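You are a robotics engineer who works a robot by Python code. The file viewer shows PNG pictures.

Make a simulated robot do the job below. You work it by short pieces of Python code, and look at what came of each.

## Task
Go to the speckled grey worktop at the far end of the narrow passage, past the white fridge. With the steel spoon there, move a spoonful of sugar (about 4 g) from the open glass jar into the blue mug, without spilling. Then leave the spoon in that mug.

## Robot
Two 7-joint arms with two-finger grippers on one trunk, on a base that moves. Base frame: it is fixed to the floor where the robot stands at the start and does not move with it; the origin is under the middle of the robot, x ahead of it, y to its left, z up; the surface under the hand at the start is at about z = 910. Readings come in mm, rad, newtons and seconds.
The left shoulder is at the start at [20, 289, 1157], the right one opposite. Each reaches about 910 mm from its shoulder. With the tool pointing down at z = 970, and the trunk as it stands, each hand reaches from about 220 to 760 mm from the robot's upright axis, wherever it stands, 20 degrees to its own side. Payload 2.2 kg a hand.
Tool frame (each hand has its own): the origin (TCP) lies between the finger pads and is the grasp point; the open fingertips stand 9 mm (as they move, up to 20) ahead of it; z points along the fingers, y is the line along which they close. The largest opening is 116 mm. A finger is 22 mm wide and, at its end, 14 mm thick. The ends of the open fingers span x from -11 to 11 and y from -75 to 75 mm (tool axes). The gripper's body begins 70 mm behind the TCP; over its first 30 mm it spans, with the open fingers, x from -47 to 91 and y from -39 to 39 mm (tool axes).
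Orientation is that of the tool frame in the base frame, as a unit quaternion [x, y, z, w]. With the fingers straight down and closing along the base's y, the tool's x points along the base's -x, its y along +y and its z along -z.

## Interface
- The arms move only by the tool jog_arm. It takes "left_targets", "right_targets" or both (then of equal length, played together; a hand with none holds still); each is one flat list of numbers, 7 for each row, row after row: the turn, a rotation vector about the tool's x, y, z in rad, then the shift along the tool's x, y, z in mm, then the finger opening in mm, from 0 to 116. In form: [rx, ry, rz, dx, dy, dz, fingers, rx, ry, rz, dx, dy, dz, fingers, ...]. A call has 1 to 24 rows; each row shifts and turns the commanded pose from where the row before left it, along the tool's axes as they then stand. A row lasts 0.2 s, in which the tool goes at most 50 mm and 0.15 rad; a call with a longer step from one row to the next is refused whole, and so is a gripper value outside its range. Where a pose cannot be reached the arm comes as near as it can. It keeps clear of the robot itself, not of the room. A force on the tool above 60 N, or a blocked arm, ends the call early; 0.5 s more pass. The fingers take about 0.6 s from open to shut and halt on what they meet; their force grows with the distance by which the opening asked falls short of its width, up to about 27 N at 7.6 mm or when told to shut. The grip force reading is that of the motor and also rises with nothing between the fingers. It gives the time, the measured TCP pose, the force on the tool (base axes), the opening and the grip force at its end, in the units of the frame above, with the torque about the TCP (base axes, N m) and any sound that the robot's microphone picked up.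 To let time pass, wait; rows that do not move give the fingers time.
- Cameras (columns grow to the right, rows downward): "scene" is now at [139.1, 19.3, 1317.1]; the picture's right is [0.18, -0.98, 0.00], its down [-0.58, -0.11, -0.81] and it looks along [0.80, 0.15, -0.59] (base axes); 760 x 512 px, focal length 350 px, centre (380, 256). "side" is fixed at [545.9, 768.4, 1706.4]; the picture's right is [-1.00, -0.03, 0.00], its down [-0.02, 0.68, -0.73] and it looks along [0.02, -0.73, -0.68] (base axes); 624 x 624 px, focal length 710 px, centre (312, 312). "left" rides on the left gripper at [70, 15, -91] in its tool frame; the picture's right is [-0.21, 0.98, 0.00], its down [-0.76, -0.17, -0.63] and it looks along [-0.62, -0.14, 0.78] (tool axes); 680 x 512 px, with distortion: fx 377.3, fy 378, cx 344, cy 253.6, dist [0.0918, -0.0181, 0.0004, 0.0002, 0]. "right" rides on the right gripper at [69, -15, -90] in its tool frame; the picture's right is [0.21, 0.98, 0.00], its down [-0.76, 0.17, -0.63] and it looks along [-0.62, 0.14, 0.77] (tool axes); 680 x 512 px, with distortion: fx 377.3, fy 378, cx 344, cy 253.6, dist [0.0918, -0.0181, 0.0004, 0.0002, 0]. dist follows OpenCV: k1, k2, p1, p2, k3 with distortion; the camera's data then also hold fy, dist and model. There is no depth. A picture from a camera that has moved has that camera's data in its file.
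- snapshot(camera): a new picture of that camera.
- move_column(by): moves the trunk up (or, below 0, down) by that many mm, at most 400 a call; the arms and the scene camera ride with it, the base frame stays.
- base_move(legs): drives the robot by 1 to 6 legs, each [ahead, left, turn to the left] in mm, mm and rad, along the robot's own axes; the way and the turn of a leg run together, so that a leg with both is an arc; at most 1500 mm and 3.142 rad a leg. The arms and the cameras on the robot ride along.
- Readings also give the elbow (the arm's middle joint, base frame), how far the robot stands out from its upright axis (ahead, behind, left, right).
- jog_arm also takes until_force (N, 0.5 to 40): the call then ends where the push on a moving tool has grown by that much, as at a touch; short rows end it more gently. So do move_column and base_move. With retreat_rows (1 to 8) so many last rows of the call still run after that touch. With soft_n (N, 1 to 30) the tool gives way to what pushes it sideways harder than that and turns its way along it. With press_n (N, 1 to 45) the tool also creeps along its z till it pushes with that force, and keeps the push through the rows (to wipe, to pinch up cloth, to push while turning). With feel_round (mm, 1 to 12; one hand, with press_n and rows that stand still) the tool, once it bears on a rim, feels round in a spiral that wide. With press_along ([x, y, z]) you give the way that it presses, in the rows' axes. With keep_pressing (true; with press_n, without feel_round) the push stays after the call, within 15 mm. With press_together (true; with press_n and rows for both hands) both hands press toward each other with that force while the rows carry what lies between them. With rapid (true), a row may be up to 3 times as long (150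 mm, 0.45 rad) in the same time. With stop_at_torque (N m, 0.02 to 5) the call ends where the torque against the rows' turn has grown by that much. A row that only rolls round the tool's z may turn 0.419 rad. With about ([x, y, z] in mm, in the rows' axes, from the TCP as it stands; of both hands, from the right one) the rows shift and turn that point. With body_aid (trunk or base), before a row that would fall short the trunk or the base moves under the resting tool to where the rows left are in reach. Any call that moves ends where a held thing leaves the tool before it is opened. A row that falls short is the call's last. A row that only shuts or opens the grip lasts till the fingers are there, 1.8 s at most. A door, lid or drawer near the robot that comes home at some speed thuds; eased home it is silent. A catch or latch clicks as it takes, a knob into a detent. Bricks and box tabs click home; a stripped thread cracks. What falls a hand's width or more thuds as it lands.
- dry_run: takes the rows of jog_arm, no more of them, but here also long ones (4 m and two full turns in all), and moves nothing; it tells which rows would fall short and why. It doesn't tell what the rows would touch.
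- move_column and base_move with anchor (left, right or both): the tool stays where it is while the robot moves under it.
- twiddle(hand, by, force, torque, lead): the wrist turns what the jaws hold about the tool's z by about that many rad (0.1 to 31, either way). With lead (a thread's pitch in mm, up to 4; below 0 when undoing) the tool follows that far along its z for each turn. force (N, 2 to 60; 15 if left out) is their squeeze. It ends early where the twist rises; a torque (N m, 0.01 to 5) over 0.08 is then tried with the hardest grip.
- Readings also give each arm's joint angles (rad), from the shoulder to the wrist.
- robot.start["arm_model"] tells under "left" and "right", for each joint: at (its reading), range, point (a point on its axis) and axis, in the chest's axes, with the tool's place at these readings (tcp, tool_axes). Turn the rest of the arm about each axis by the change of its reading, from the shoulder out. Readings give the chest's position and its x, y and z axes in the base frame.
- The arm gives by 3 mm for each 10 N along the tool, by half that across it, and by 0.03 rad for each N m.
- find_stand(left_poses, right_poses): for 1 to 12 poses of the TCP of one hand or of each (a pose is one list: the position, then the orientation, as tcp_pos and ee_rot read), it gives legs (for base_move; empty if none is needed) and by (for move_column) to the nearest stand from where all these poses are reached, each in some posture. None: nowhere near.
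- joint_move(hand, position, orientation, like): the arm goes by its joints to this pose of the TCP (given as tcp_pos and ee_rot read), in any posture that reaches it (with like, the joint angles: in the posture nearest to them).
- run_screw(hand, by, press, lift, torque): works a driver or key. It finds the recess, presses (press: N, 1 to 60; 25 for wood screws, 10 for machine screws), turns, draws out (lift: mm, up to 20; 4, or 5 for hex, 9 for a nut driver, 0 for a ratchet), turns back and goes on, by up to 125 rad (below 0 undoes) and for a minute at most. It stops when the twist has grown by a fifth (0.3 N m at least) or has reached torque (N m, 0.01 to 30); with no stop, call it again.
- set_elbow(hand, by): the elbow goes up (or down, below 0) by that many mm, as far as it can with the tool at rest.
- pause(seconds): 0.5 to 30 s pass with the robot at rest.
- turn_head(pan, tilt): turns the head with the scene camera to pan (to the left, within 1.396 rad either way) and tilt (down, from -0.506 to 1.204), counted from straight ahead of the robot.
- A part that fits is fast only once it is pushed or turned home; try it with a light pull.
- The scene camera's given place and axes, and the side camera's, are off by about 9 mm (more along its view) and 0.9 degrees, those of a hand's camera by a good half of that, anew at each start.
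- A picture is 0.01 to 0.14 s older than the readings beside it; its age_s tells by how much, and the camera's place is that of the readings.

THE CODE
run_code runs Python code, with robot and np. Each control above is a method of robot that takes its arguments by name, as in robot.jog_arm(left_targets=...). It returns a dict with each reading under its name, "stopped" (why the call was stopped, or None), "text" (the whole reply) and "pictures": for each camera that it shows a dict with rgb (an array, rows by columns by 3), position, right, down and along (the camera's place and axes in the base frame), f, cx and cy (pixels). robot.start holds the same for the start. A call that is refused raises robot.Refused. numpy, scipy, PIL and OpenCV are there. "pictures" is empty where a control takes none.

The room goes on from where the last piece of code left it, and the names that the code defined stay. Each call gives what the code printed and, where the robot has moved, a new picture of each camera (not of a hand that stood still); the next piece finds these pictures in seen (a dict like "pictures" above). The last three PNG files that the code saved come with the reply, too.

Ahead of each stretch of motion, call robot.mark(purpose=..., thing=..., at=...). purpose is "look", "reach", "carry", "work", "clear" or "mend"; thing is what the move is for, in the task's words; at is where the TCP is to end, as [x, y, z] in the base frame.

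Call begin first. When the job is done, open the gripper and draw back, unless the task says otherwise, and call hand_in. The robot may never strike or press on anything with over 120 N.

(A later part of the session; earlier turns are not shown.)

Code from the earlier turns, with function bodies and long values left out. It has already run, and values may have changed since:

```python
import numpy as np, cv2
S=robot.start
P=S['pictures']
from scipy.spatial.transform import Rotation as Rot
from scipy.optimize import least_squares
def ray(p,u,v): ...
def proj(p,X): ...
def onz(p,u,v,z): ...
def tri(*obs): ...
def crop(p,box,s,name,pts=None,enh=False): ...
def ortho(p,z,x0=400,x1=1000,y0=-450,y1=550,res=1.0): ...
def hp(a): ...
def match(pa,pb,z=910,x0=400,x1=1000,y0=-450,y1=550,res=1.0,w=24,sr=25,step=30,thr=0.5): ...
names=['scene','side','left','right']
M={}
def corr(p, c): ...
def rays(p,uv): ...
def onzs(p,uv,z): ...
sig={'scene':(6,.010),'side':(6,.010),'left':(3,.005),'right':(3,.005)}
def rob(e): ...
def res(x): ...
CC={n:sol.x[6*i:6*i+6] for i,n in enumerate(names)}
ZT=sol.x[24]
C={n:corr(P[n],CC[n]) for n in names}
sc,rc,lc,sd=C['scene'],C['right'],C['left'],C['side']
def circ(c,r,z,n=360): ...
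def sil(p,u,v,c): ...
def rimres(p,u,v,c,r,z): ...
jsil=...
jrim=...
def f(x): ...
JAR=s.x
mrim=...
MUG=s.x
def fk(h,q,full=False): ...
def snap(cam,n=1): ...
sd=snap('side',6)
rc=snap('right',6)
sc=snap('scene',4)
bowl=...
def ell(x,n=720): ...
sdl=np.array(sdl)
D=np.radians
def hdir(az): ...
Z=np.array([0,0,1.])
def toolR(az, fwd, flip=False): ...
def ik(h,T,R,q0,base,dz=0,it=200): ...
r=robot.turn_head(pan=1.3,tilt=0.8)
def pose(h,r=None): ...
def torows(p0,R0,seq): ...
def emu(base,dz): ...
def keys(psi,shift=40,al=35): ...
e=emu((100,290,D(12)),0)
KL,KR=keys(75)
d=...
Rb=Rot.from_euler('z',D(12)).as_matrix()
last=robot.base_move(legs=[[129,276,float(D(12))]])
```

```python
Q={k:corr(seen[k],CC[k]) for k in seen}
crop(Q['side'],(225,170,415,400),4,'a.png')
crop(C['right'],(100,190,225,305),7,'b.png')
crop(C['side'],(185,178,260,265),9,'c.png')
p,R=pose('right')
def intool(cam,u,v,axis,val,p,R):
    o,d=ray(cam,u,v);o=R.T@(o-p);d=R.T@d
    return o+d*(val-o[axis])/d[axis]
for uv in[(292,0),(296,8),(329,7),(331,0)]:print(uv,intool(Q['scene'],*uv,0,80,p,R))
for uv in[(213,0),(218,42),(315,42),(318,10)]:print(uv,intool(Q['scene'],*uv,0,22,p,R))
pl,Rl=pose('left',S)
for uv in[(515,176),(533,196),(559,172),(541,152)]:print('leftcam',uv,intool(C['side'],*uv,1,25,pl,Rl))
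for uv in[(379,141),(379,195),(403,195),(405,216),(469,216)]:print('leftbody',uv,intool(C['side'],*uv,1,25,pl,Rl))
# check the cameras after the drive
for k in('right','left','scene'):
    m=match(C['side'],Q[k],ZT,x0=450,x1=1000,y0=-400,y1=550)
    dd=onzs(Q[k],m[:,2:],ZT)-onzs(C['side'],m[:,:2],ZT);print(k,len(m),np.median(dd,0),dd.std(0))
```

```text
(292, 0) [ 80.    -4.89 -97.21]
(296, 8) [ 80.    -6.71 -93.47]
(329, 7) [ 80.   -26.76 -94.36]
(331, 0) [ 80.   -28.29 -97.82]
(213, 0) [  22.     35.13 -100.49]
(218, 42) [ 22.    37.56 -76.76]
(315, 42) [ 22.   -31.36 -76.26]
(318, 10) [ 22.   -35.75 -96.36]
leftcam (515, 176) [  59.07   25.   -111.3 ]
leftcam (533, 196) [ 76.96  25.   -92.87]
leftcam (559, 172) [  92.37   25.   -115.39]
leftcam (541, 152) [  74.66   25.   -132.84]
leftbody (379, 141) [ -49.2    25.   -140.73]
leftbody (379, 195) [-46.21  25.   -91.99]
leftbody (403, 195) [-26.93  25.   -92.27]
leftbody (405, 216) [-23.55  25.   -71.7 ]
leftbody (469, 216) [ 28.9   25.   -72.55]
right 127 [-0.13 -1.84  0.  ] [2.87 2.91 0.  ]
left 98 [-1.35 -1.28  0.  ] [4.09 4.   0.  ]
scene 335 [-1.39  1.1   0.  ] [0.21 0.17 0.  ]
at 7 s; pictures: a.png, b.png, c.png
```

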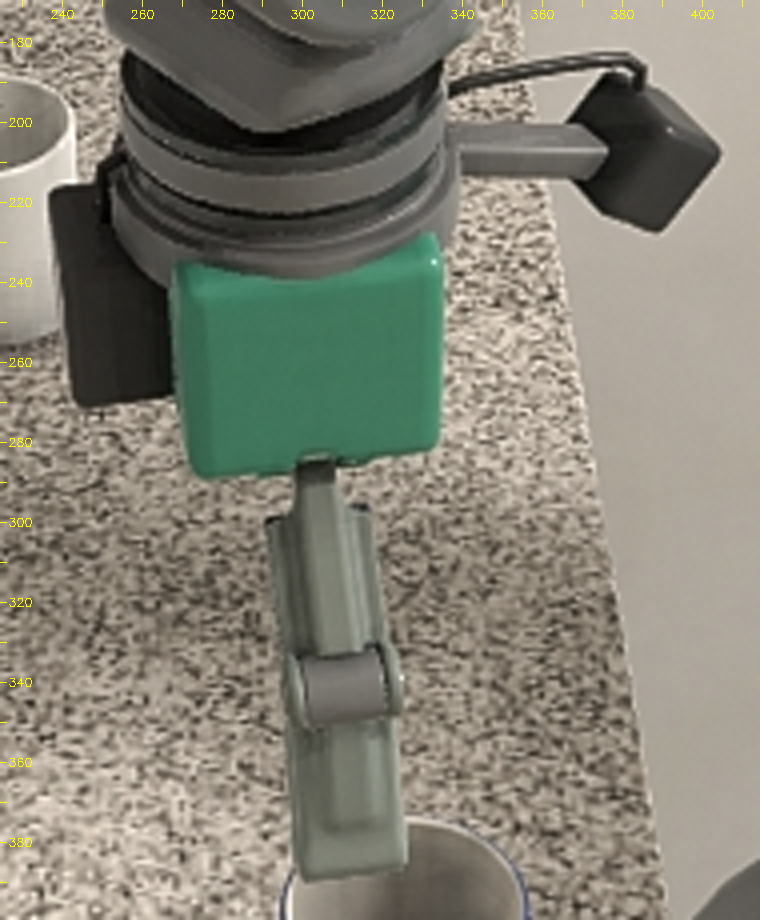

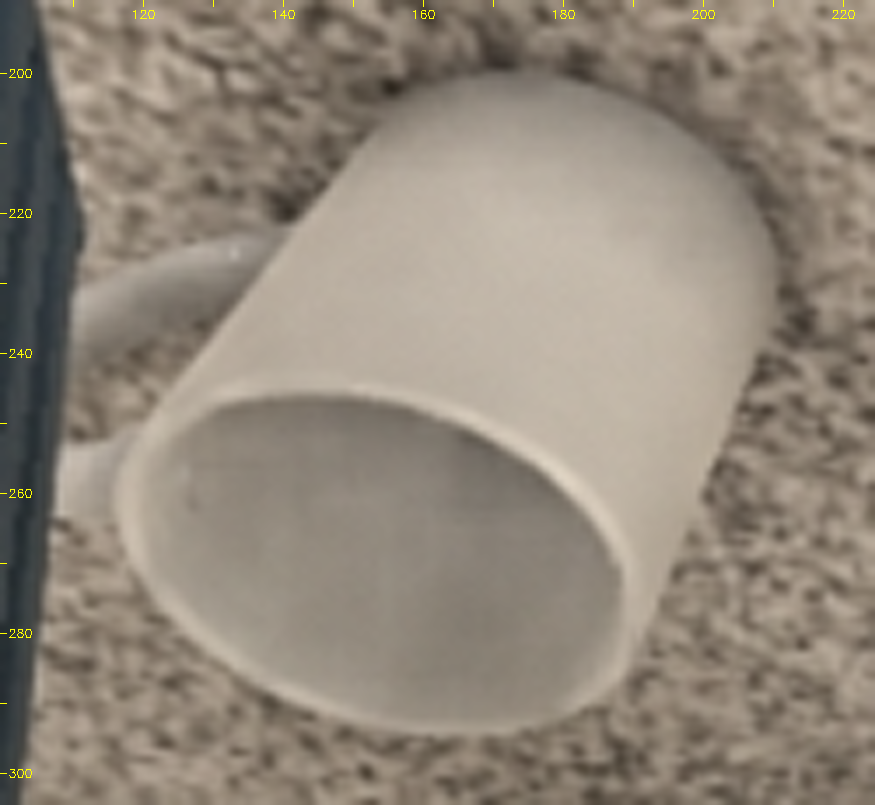

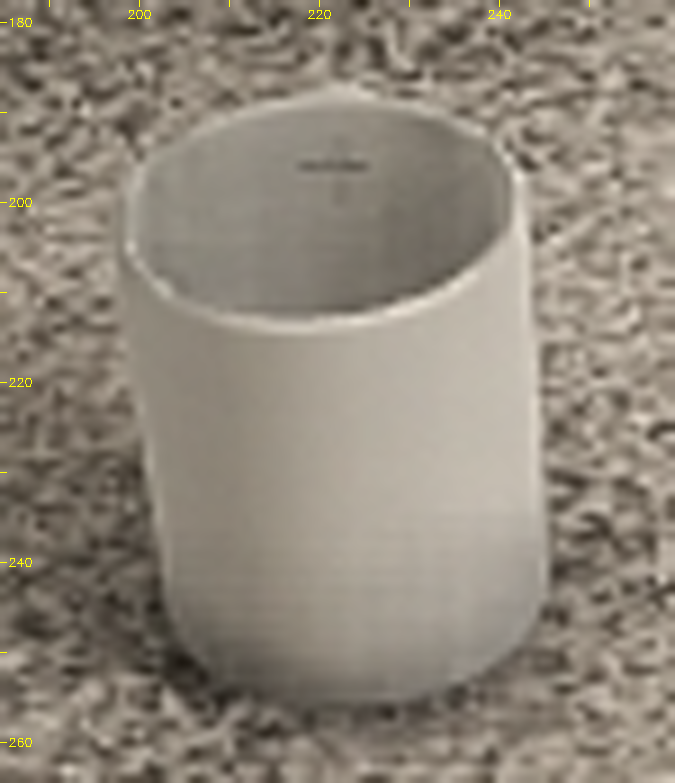

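```python
from scipy.spatial.transform import Slerp
def bez(pts,s):
    pts=[np.array(p,float) for p in pts]
    while len(pts)>1: pts=[a+(b-a)*s for a,b in zip(pts,pts[1:])]
    return pts[0]
def slerp(R0,R1,s): return R0@Rot.from_rotvec(Rot.from_matrix(R0.T@R1).as_rotvec()*s).as_matrix()
def ease(n,k=.25):
    t=(np.arange(n)+.5)/n;v=np.minimum(1,np.minimum(t,1-t)/k+.1);return np.cumsum(v)/v.sum()
def chk(rows):
    a=np.array(rows).reshape(-1,7);return len(a),round(np.linalg.norm(a[:,:3],axis=1).max(),3),round(np.linalg.norm(a[:,3:6],axis=1).max(),1)
def show(r,hs=('left','right')):
    print('stopped',r['stopped'],'t',r['time'])
    for h in hs: print(h,r[h+'_tcp_pos'],r[h+'_ee_rot'],'F',r[h+'_contact_force'],'M',r[h+'_moment'],'w',r[h+'_width'],r[h+'_finger_force'],'q',r[h+'_joint angles'])
p0,R0=pose('right');p1=np.array([770.5,-142.3,985]);R1=toolR(23.7,0)
seq=[(bez([p0,p1+[-20,60,170],p1],s),slerp(R0,R1,s),114+(36-114)*min(1,s*1.3)) for s in ease(18)]
rows=torows(p0,R0,seq);print(chk(rows))
d=robot.dry_run(right_targets=rows);print(d['text'])
if 'every row' in d['text']:
    robot.mark(purpose="reach",thing="steel spoon",at=[770.5,-142.3,930])
    last=robot.jog_arm(right_targets=rows);show(last)
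```

```text
(18, np.float64(0.014), np.float64(52.2))
every row is in reach
Traceback (most recent call last):
  File "code16", line 21, in <module>
    last=robot.jog_arm(right_targets=rows);show(last)
Refused: row 5 steps farther than a row can; nothing moved
at 7 s; pictures: scene, side
```

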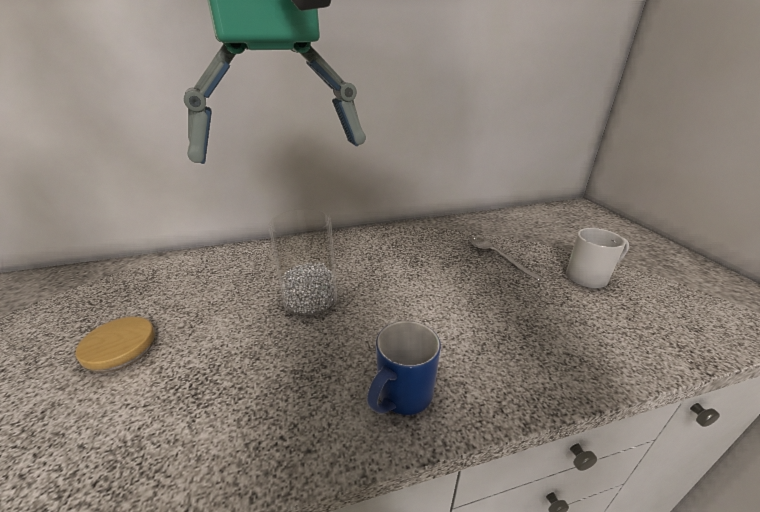

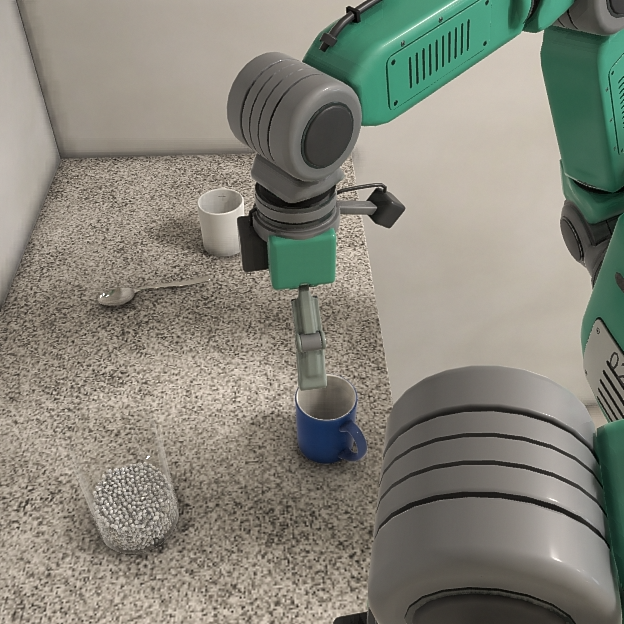

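```python
seq=[(bez([p0,p1+[-20,60,170],p1],s),slerp(R0,R1,s),114+(34-114)*min(1,s*1.3)) for s in ease(20)]
rows=torows(p0,R0,seq);print(chk(rows))
last=robot.jog_arm(right_targets=rows);show(last)
```

```text
(20, np.float64(0.013), np.float64(48.0))
stopped None t 11.6
left [492.5, 643.9, 1290.9] [-0.105, 0.994, 0.0, -0.001] F [0.7, -0.1, -0.2] M [-0.01, 0.02, 0.0] w 114.2 0.1 q [2.899, 0.264, 0.38, 1.506, -0.328, -1.499, 0.349]
right [769.0, -144.0, 985.7] [-0.206, 0.979, 0.002, -0.001] F [-0.7, 1.0, 0.8] M [0.0, 0.01, -0.01] w 32.3 0.1 q [2.311, 0.656, 0.127, 1.232, -0.599, -1.086, -0.328]
at 12 s; pictures: scene, right, left, side
```

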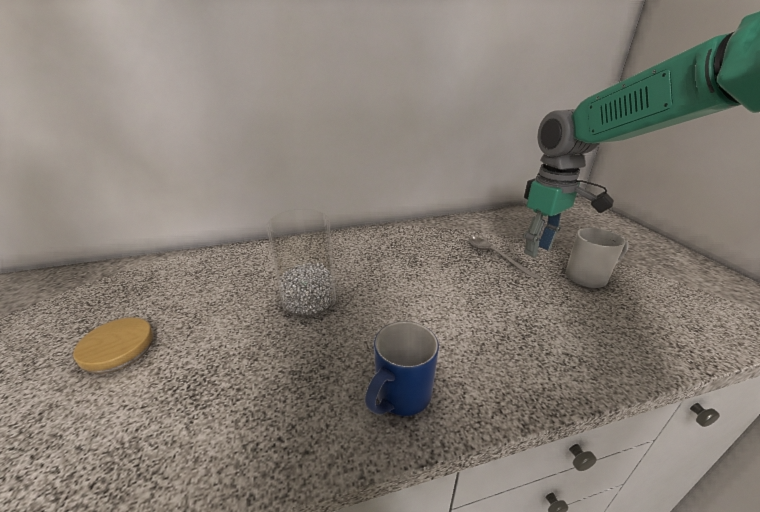

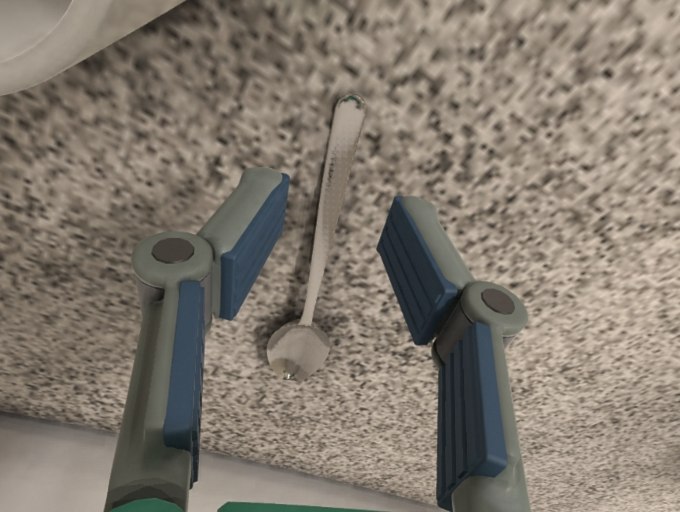

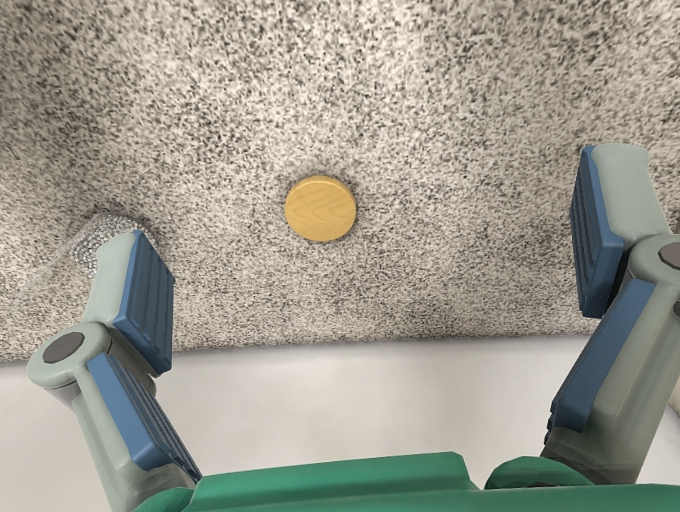

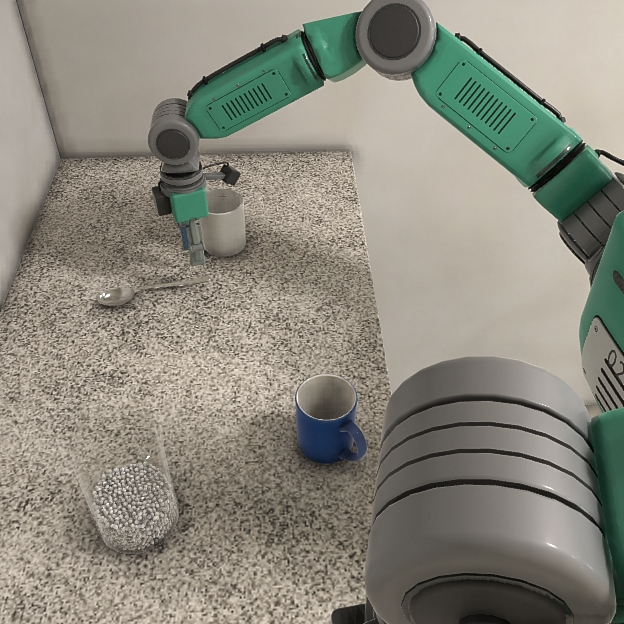

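```python
def raw(cam,n=1):
    ps=[robot.snapshot(camera=cam)['pictures'][cam] for _ in range(n)]
    p=dict(ps[-1]);p['rgb']=np.mean([q['rgb'].astype(float) for q in ps],0).round().astype(np.uint8);return p
V={('side',0):P['side'],('scene',0):P['scene'],('left',0):P['left'],('right',0):P['right']}
for k in('right','left','scene'): V[(k,1)]=raw(k,3)
MM={((a,0),(b,0)):m for (a,b),m in M.items()}
def addm(a,b,**kw):
    m=match(corr(V[a],CC[a[0]]),corr(V[b],CC[b[0]]),ZT,**kw)
    if len(m):
        dd=onzs(corr(V[b],CC[b[0]]),m[:,2:],ZT)-onzs(corr(V[a],CC[a[0]]),m[:,:2],ZT);md=np.median(dd,0)
        ok=np.linalg.norm(dd-md,axis=1)<4;m=m[ok];print(a,b,len(m),md,dd[ok].std(0));MM[(a,b)]=m
addm(('side',0),('right',1),x0=650,x1=1050,y0=-400,y1=200,step=15,w=18,sr=12)
addm(('right',0),('right',1),x0=650,x1=1050,y0=-400,y1=200,step=15,w=18,sr=12)
addm(('side',0),('scene',1));addm(('left',0),('left',1),y0=100,y1=900);addm(('scene',0),('left',1),y0=100,y1=900)
def bundle():
    global CC,ZT
    vk=list(V);n=len(vk)
    def cams(x):
        return {k:corr(V[k],x[6*names.index(k[0]):6*names.index(k[0])+6]+(x[25+6*i:31+6*i] if k[0]!='side' else 0)) for i,k in enumerate(vk)}
    def res(x):
        C=cams(x);z=x[24];r=[]
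        for (a,b),m in MM.items():
            r.append(rob((proj(C[a],onzs(C[b],m[:,2:],z))-m[:,:2]).ravel()/0.4)*0.4)
        for i,nm in enumerate(names): r+= [x[6*i:6*i+3]/sig[nm][0],x[6*i+3:6*i+6]/sig[nm][1]]
        r.append([(z-910)/4]);r.append(x[25:]/np.tile([.4,.4,.4,.001,.001,.001],n))
        return np.concatenate(r)
    x0=np.r_[np.concatenate([CC[k] for k in names]),ZT,np.zeros(6*n)]
    s=least_squares(res,x0,x_scale=np.r_[np.tile([1,1,1,.002,.002,.002],4),1,np.tile([1,1,1,.002,.002,.002],n)],max_nfev=15)
    CC={k:s.x[6*i:6*i+6] for i,k in enumerate(names)};ZT=s.x[24]
    for k in names: print(k,CC[k][:3],np.degrees(CC[k][3:]))
    print('ZT',ZT);print(np.c_[s.x[25:].reshape(-1,6)[:,:3],np.degrees(s.x[25:].reshape(-1,6)[:,3:])])
    return cams(s.x)
CV=bundle()
r1=CV[('right',1)]
crop(r1,(230,80,450,260),4,'a.png')
crop(r1,(250,280,350,395),8,'b.png')
```

```text
('side', 0) ('right', 1) 313 [1.76 3.43 0.  ] [1.96 1.97 0.  ]
('right', 0) ('right', 1) 309 [1.86 3.62 0.  ] [2.01 1.98 0.  ]
('side', 0) ('scene', 1) 357 [-1.57  0.63  0.  ] [0.22 0.22 0.  ]
('left', 0) ('left', 1) 151 [-1.69 -3.5   0.  ] [0.14 0.14 0.  ]
('scene', 0) ('left', 1) 276 [-1.8  -3.14  0.  ] [0.28 0.42 0.  ]
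scene [-1.19 -4.14  4.88] [-0.11  0.34  0.57]
side [1.81 3.39 2.53] [-0.08 -0.02  0.18]
left [-3.64  4.16  1.21] [ 0.33  0.19 -0.45]
right [ 2.32 -0.06  3.28] [-0.41  0.37  0.15]
ZT 912.368756776559
[[-0.   -0.   -0.   -0.   -0.    0.  ]
 [-0.07  0.01 -0.08  0.01 -0.01  0.01]
 [-0.08 -0.02 -0.15  0.02 -0.   -0.03]
 [-0.12  0.04 -0.17 -0.07  0.01 -0.01]
 [ 0.16 -0.05  0.23  0.06  0.01  0.01]
 [ 0.02  0.1   0.18 -0.    0.01  0.01]
 [ 0.06 -0.03  0.1  -0.01  0.02 -0.01]]
at 12 s; pictures: a.png, b.png
```

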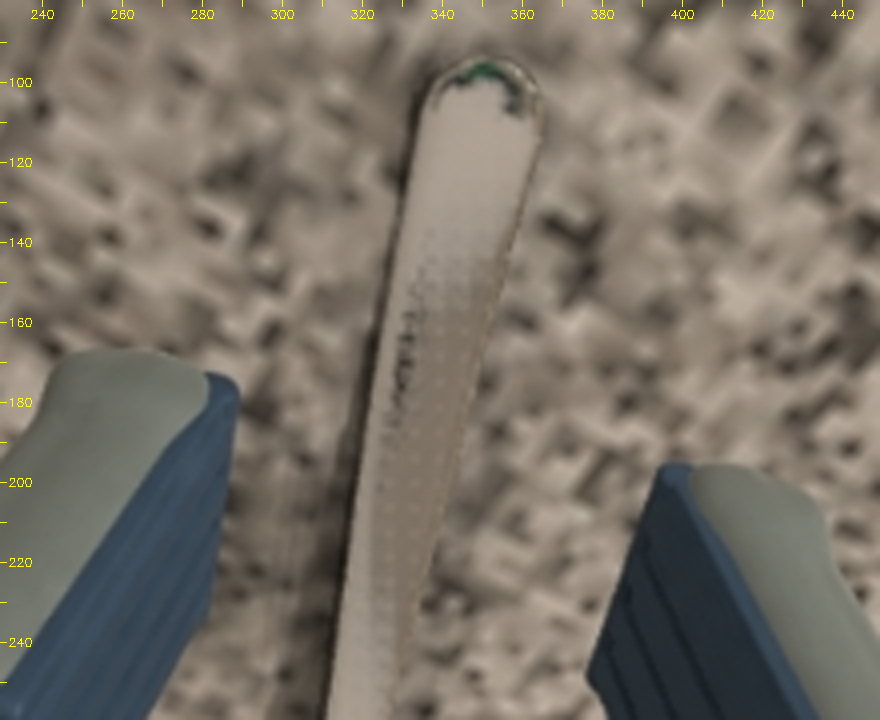

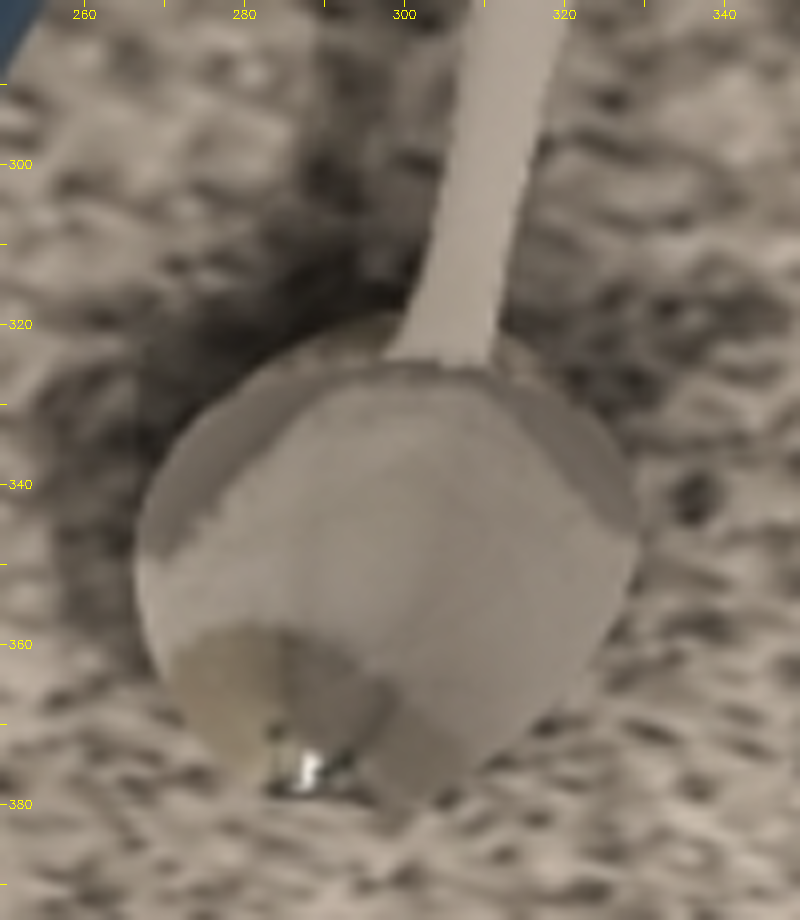

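```python
for (a,b),m in MM.items():
    dd=onzs(CV[b],m[:,2:],ZT)-onzs(CV[a],m[:,:2],ZT);print(a,b,np.median(dd,0)[:2],dd.std(0)[:2])
last=robot.snapshot(camera='right');print(last.keys())
```

```text
('scene', 0) ('side', 0) [-0.01 -0.06] [1.59 2.11]
('scene', 0) ('left', 0) [-0.01 -0.03] [1.72 1.79]
('scene', 0) ('right', 0) [ 0.03 -0.02] [1.29 1.54]
('side', 0) ('left', 0) [0.   0.01] [0.59 2.17]
('side', 0) ('right', 0) [0.02 0.02] [1.05 2.  ]
('left', 0) ('right', 0) [-0.01 -0.  ] [1.92 2.7 ]
('side', 0) ('right', 1) [ 0.03 -0.08] [0.14 0.15]
('right', 0) ('right', 1) [-0.01  0.02] [0.16 0.17]
('side', 0) ('scene', 1) [-0.03 -0.  ] [0.19 0.15]
('left', 0) ('left', 1) [-0.01 -0.03] [0.1 0.1]
('scene', 0) ('left', 1) [-0.05  0.04] [0.25 0.21]
dict_keys(['stopped', 'text', 'taken', 'pictures'])
at 12 s; pictures: none, as the robot has not moved
```

```python
last={'right_tcp_pos':[769.0,-144.0,985.7],'right_ee_rot':[-0.206,0.979,0.002,-0.001],'left_tcp_pos':[492.5,643.9,1290.9],'left_ee_rot':[-0.105,0.994,0.0,-0.001]}
p,R=pose('right')
print('cam in tool',R.T@(r1['position']-p))
for uv,x in[((288.5,176),10),((282,231),-10),((395,196),10),((376.5,249),-10)]: print(uv,intool(r1,*uv,0,x,p,R),intool(r1,*uv,2,19.5,p,R))
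sd0=CV[('side',0)];rc0=CV[('right',0)]
print('end',tri((r1,352,94.5),(sd0,209.3,277.5),(rc0,253.5,244.3)))
print('neck',tri((r1,304,325),(sd0,133.5,291.5),(rc0,279,310.5)))
HP=[]
for u,v in[(350,105),(346,120),(340,150),(334,180),(328,210),(321,245),(313.5,285),(308,308)]:
    X,e=min((tri((r1,u,v),(sd0,a,np.interp(a,sdl[::-1,0],sdl[::-1,1]))) for a in np.arange(133,212,.1)),key=lambda t:t[1][0])
    HP.append(X);print(X,R.T@(X-p),X[2]-ZT)
for v,a,b in[(115,333.5,364),(150,326.5,355.5),(200,317.5,343)]:
    A=onz(r1,a,v,ZT+3);B=onz(r1,b,v,ZT+3);print(R.T@(A-p),R.T@(B-p))
remap={id(sd):sd0,id(rc):rc0,id(lc):CV[('left',0)],id(sc):CV[('scene',0)]}
bowl2=[(remap[id(c)],u,v) for c,u,v in bowl]+[(r1,*q) for q in[(266.3,350),(269,339),(278,330),(290,325.8),(303,325.3),(316,329),(326,337),(329.5,346),(326,359),(317,371),(305,379.5),(293,381),(280,376.5),(270,365)]]
s=least_squares(lambda x:[np.min(np.linalg.norm(proj(p,ell(x))-[u,v],axis=1)) for p,u,v in bowl2],[894,-89,926,.41,0.01,0.01,30,19],x_scale=[1,1,1,.03,.03,.03,1,1])
print(s.x,np.degrees(s.x[3:6]),np.abs(s.fun).mean());E=s.x;print(R.T@(E[:3]-p))
```

```text
cam in tool [ 67.92 -12.61 -86.41]
(288.5, 176) [ 10.   -16.28  17.7 ] [  9.   -16.34  19.5 ]
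(282, 231) [-10.   -15.84  16.25] [-12.47 -15.95  19.5 ]
(395, 196) [10.   17.71 18.08] [ 9.21 18.13 19.5 ]
(376.5, 249) [-10.    17.02  15.22] [-13.28  18.26  19.5 ]
end (array([ 748.98, -149.21,  914.04]), [1.0, 0.1, 1.0])
neck (array([866.34, -97.34, 926.19]), [0.6, 0.6, 0.6])
[ 752.23 -148.42  914.2 ] [17.05  2.4  71.53] 1.83493816051066
[ 758.02 -146.2   914.34] [10.86  2.1  71.38] 1.973172898816756
[ 769.65 -140.86  915.39] [-1.94  2.31 70.32] 3.0220652824768877
[ 782.54 -134.97  916.65] [-16.11   2.51  69.05] 4.277506999505476
[ 796.4  -128.66  918.68] [-31.33   2.71  66.99] 6.315783886502459
[ 813.82 -120.81  922.15] [-50.44   2.89  63.51] 9.777064504209989
[ 835.37 -110.85  927.14] [-74.17   3.33  58.49] 14.77384708690954
[ 850.77 -104.31  928.76] [-90.9    3.13  56.85] 16.39030709603219
[12.13 -3.44 70.33] [14.78  8.8  70.39]
[-3.21 -3.46 70.31] [-0.52  8.94 70.37]
[-28.95  -2.98  70.29] [-26.37   9.03  70.34]
[893.16 -84.87 925.93   0.51  -0.02  -0.08  29.    19.8 ] [29.15 -1.04 -4.7 ] 0.683672472887942
[-137.53    3.82   59.63]
at 12 s; pictures: none, as the robot has not moved
```

```python
ps,Rs=pose('right',S)
for x in(12,14):
    print('open +y',intool(rc0,629,367,0,x,ps,Rs),'now +y',intool(r1,497.5,300,0,x,p,R),'now -y',intool(r1,173,250,0,x,p,R))
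print('open tips',intool(rc0,552,240,0,10,ps,Rs),intool(rc0,96,154,0,10,ps,Rs),intool(rc0,515,289,0,-10,ps,Rs))
for uv in[(236,47),(302,47),(195,99),(345,92)]:
    print(uv,intool(Q['scene'],*uv,0,11,np.array([572.6,305.3,1248.2]),Rot.from_quat([-0.105,0.995,-0.002,0.0]).as_matrix()))
```

```text
open +y [ 12.    60.5  -39.57] now +y [ 12.    36.88 -24.96] now -y [ 12.   -35.55 -25.31]
open +y [ 14.    57.88 -41.28] now +y [ 14.    35.11 -27.16] now -y [ 14.   -34.73 -27.49]
open tips [10.   67.33  7.42] [ 10.   -63.91   7.78] [-10.    65.13   5.17]
(236, 47) [ 11.    25.54 -73.51]
(302, 47) [ 11.   -23.46 -72.95]
(195, 99) [ 11.    61.75 -40.35]
(345, 92) [ 11.   -56.91 -39.01]
at 12 s; pictures: none, as the robot has not moved
```

```python
print('pad base',intool(r1,233,257,0,10,p,R),intool(r1,449,291,0,10,p,R),'open',intool(rc0,583,338,0,10,ps,Rs),intool(rc0,78,263,0,10,ps,Rs))
tgt=p+R@np.array([-1.5,1.8,0]);tgt[2]=ZT+18+5
R1=toolR(23.6,0)
seq=[(p+(tgt-p)*np.array([min(1,2*s),min(1,2*s),s]),slerp(R,R1,min(1,2*s)),34+(24-34)*min(1,1.5*s)) for s in ease(6)]
rows=torows(p,R,seq);print(chk(rows))
robot.mark(purpose="reach",thing="steel spoon",at=[float(tgt[0]),float(tgt[1]),float(ZT+18)])
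last=robot.jog_arm(right_targets=rows);show(last,['right'])
pc=corr(last['pictures']['right'],CC['right']);p,R=pose('right')
crop(pc,(250,100,450,300),4,'a.png',proj(pc,np.array(HP)))
```

```text
pad base [ 10.   -24.26 -22.42] [ 10.    26.47 -22.35] open [ 10.    56.22 -31.63] [ 10.   -49.44 -31.42]
(6, np.float64(0.002), np.float64(10.4))
stopped None t 13.6
right [769.2, -140.9, 936.3] [-0.204, 0.979, -0.001, 0.001] F [0.4, 0.1, -0.3] M [0.01, 0.01, 0.03] w 22.3 0.1 q [2.225, 0.654, 0.127, 1.248, -0.597, -0.984, -0.316]
Traceback (most recent call last):
  File "code22", line 9, in <module>
    pc=corr(last['pictures']['right'],CC['right']);p,R=pose('right')
            ~~~~~~~~~~~~~~~~^^^^^^^^^
KeyError: 'right'
at 14 s; pictures: scene, right, side
```

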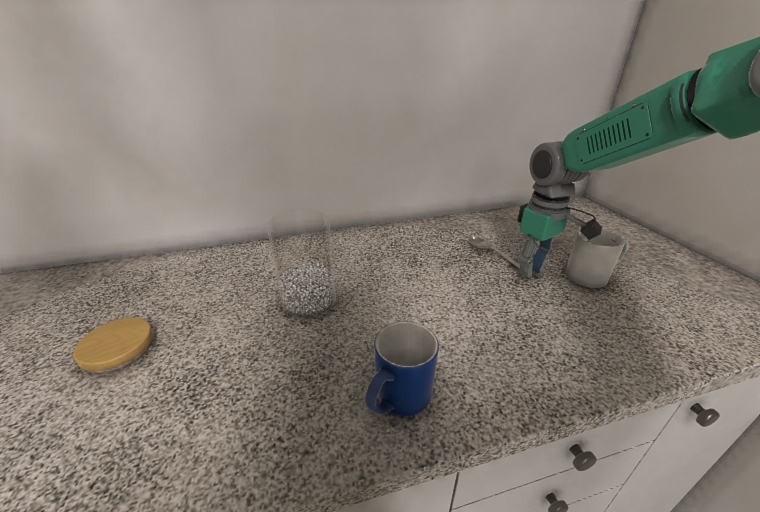

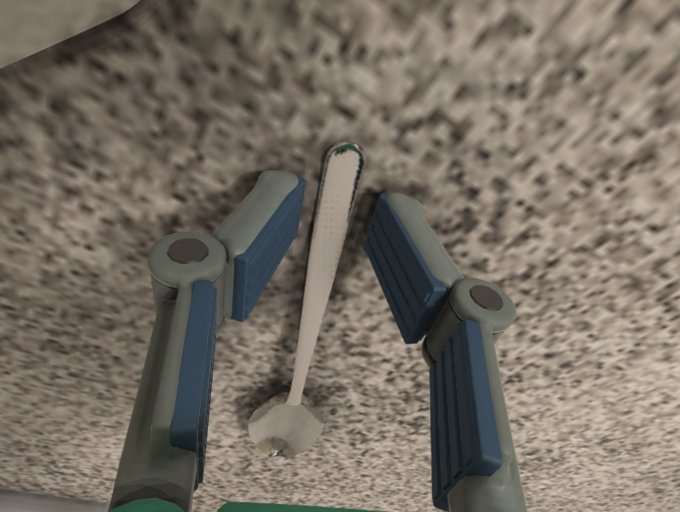

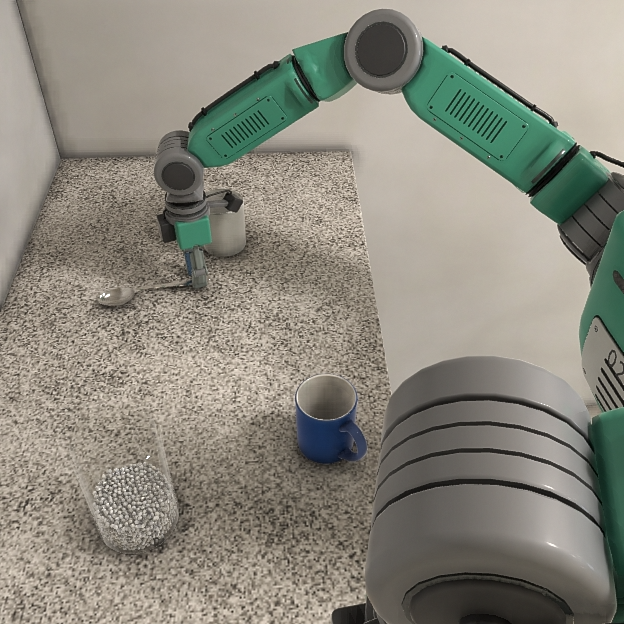

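```python
rows=[]
for dz in(2.5,2,1.5,1.2,1,1,1,1): rows+=[0,0,0,0,0,dz,24]
last=robot.jog_arm(right_targets=rows,until_force=2.0);show(last,['right']);print(last['text'][:300])
```

```text
stopped stopped in row 5 (right hand): the force on the tool changed by as much as was asked; the commanded pose now lies on the row's line, as far along as the tool got t 15.1
right [769.5, -141.4, 931.4] [-0.204, 0.979, -0.001, 0.001] F [-0.4, -1.2, 0.2] M [0.01, 0.0, -0.02] w 22.3 0.1 q [2.213, 0.654, 0.129, 1.244, -0.595, -0.977, -0.318]
time: 15.1
left_tcp_pos: [492.5, 643.9, 1290.9]
left_ee_rot: [-0.105, 0.994, 0.0, -0.001]
left_contact_force: [-0.3, 0.3, -0.2]
left_moment: [0.0, 0.02, 0.0]
left_width: 114.2
left_finger_force: 0.1
left_joint angles: [2.899, 0.262, 0.38, 1.506, -0.328, -1.499, 0.349]
left_elbow: [153.0, 680.1, 1495
at 15 s; pictures: scene, right, side
```

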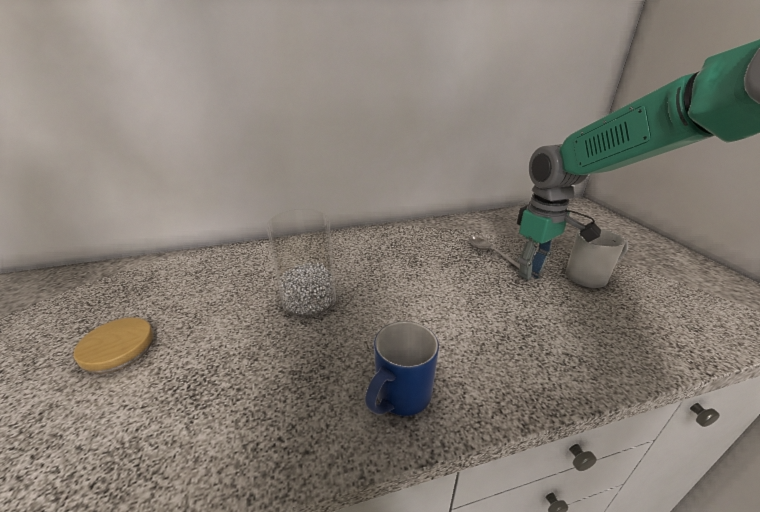

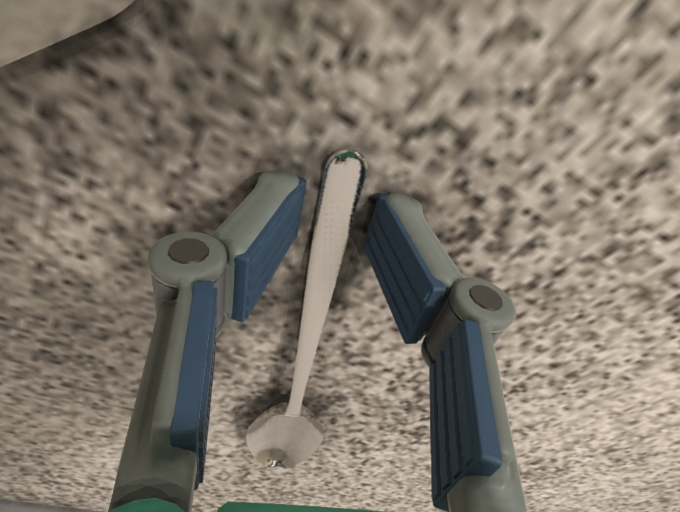

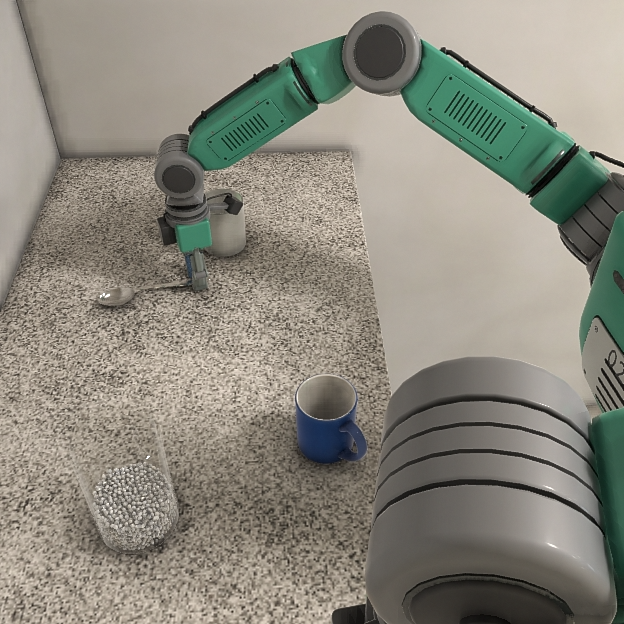

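```python
before=corr(seen['right'],CC['right'])
last=robot.jog_arm(right_targets=[0,0,0,0,0,0.6,16, 0,0,0,0,0,0.3,8, 0,0,0,0,0,0,0, 0,0,0,0,0,0,0]);show(last,['right'])
pc=snap('right',2)
crop(pc,(230,120,450,340),4,'a.png')
```

```text
stopped None t 16.6
right [770.0, -141.3, 931.1] [-0.203, 0.979, 0.002, -0.001] F [0.0, -0.3, 1.1] M [-0.01, 0.0, 0.01] w 9.8 27.1 q [2.21, 0.654, 0.133, 1.237, -0.592, -0.984, -0.323]
at 17 s; pictures: scene, right, side, a.png
```

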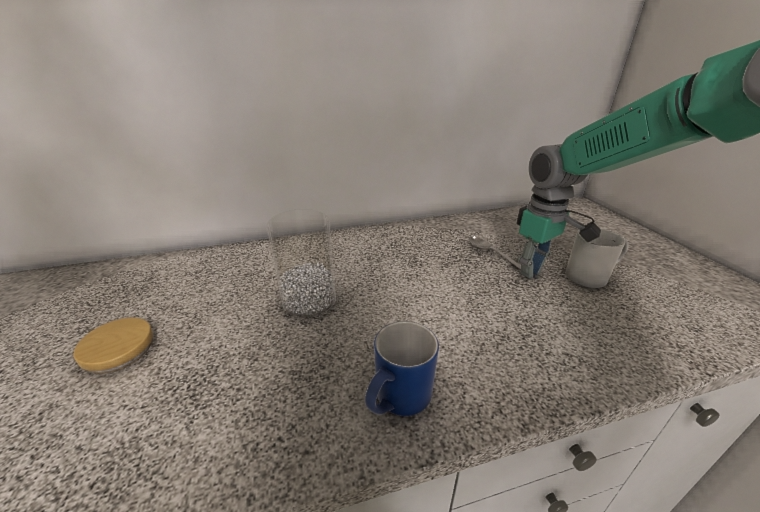

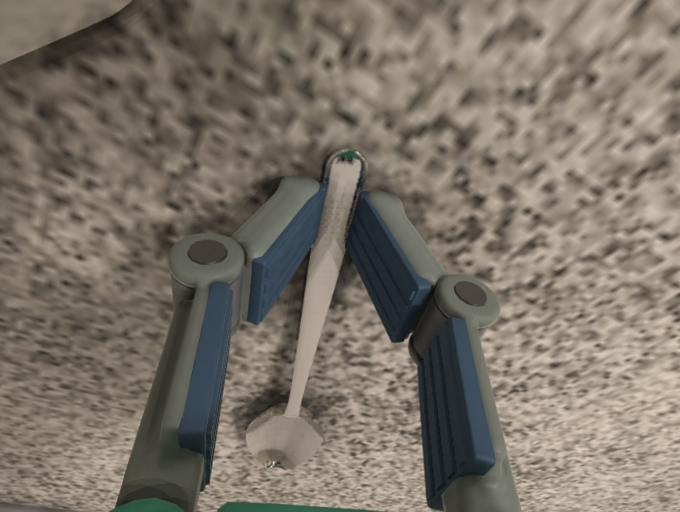

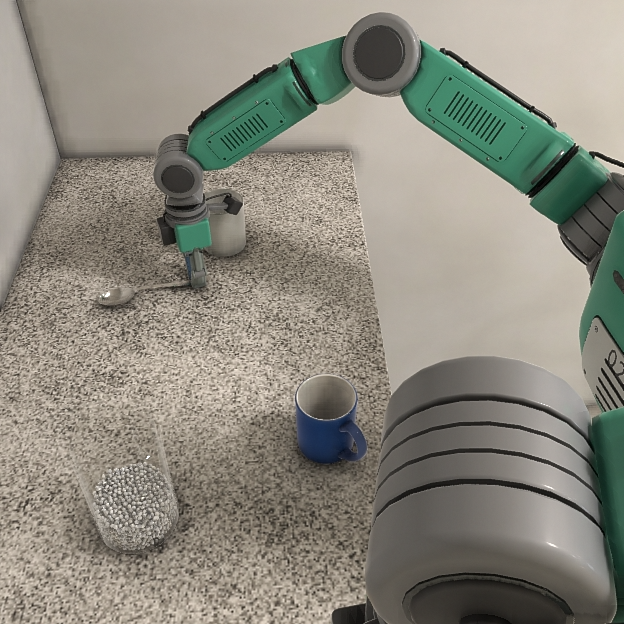

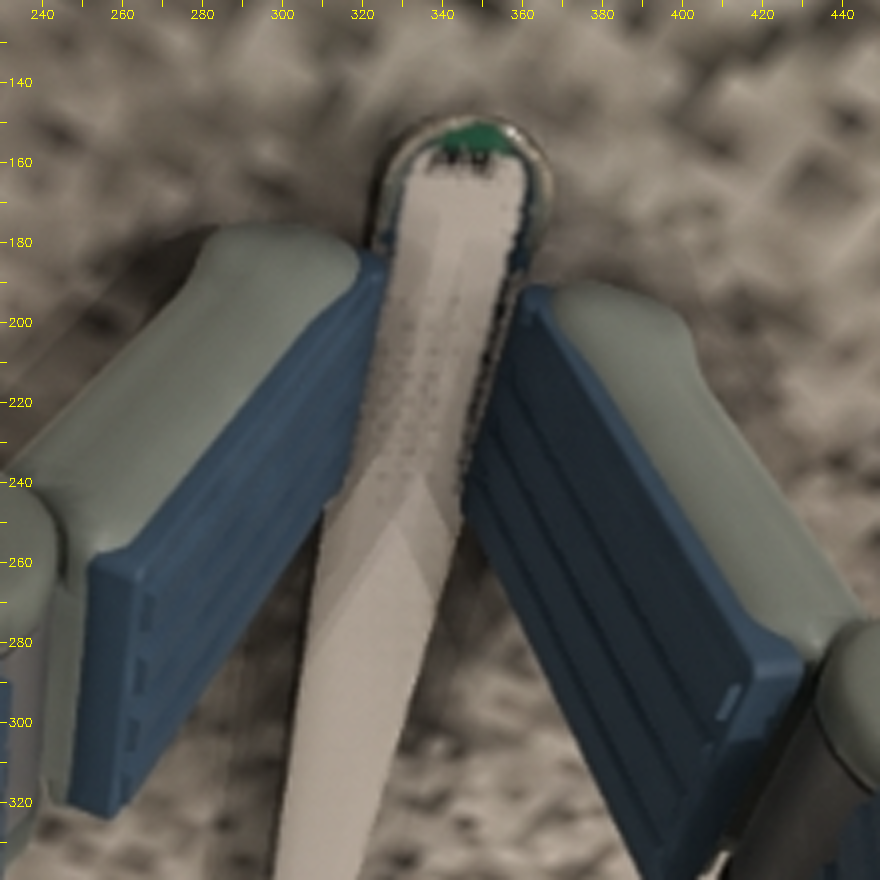

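```python
grip0=pc;pg,Rg=pose('right')
HT=(np.array(HP)-pg)@Rg;BC=Rg.T@(E[:3]-pg);print(HT,BC)
# refit jar and mug with the refined cameras
rm={id(C['scene']):CV[('scene',0)],id(C['side']):CV[('side',0)],id(C['left']):CV[('left',0)]}
jsil2=[(rm[id(c)],u,v) for c,u,v in jsil];jrim2=[(rm[id(c)],u,v) for c,u,v in jrim];mrim2=[(rm[id(c)],u,v) for c,u,v in mrim]
JAR=least_squares(lambda x:[sil(p,u,v,x[:2])-x[2] for p,u,v in jsil2]+[2*rimres(p,u,v,x[:2],x[2],x[3]) for p,u,v in jrim2],JAR,diff_step=1e-4).x
MUG=least_squares(lambda x:[rimres(p,u,v,x[:2],x[2],x[3]) for p,u,v in mrim2],MUG,diff_step=1e-4).x
print(JAR,MUG)
TIP=np.array([-166.5,1.0,4.0])
psi=75;sh=hdir(psi)
R1=toolR(psi,-20);tipw=np.r_[JAR[:2],1140]-150*sh;p1=tipw-R1@TIP;print(p1)
seq=[]
for s in ease(20,.35):
    seq.append((bez([pg,pg+[0,0,150],p1+[20,-60,0],p1],s),slerp(Rg,R1,max(0,(s-.12)/.88)),0))
rows=torows(pg,Rg,seq);print(chk(rows),[round((q+r@TIP)[2]) for q,r,_ in seq])
d=robot.dry_run(right_targets=rows);print(d['text'])
if 'every row' in d['text']:
    robot.mark(purpose="carry",thing="steel spoon",at=[float(x) for x in p1])
    last=robot.jog_arm(right_targets=rows);show(last)
```

```text
[[ 19.12   0.46  16.92]
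 [ 12.92   0.2   16.77]
 [  0.13   0.48  15.71]
 [-14.04   0.76  14.44]
 [-29.26   1.05  12.39]
 [-48.36   1.34   8.9 ]
 [-72.09   1.93   3.88]
 [-88.82   1.82   2.25]] [-135.45    2.79    5.02]
[ 774.37  308.26   48.97 1076.71] [ 545.9   186.73   37.54 1007.2 ]
[ 696.38   13.3  1200.71]
(20, np.float64(0.076), np.float64(28.5)) [932, 942, 956, 974, 994, 1015, 1037, 1058, 1077, 1093, 1108, 1120, 1130, 1137, 1141, 1142, 1142, 1142, 1141, 1140]
every row is in reach
stopped stopped in row 4 (right hand): the held thing left the tool; the commanded pose is now the measured one t 17.7
left [493.0, 643.7, 1290.7] [-0.105, 0.994, 0.0, -0.001] F [0.2, 0.9, -0.3] M [0.0, 0.02, -0.01] w 114.2 0.0 q [2.899, 0.262, 0.38, 1.506, -0.328, -1.499, 0.349]
right [770.3, -141.2, 942.8] [-0.203, 0.979, 0.002, -0.001] F [-0.1, -0.6, -0.5] M [0.0, 0.01, 0.03] w 0.0 21.9 q [2.234, 0.653, 0.126, 1.239, -0.586, -1.004, -0.325]
at 18 s; pictures: scene, right, side
```

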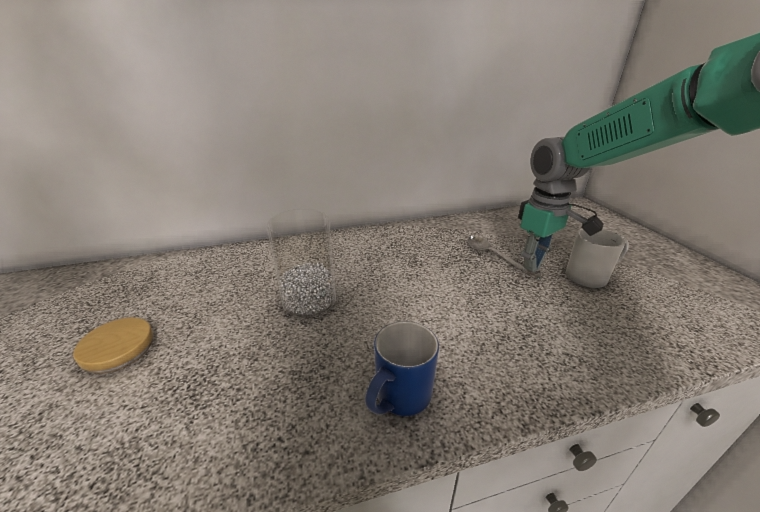

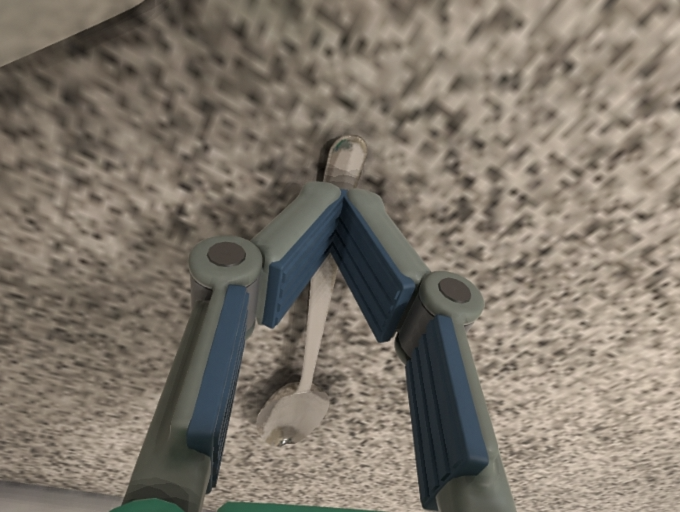

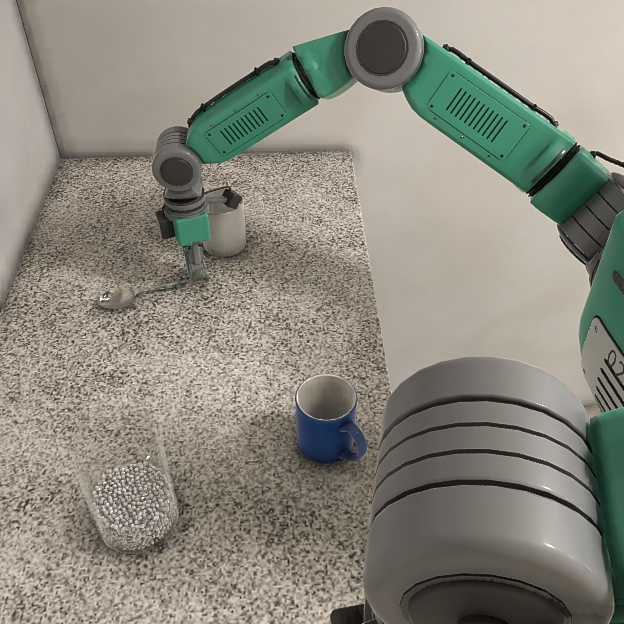

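```python
pc=snap('right',3);sd2=snap('side',6);sc2=snap('scene',6)
p,R=pose('right')
crop(pc,(230,110,420,460),3,'a.png',proj(pc,np.vstack([HP,ell(E,60)])))
crop(sd2,(90,255,220,320),8,'b.png',proj(sd2,np.vstack([HP,ell(E,30)])))
crop(sc2,(460,220,550,290),11,'c.png',proj(sc2,np.vstack([HP])))
```

```text
at 18 s; pictures: a.png, b.png, c.png
```

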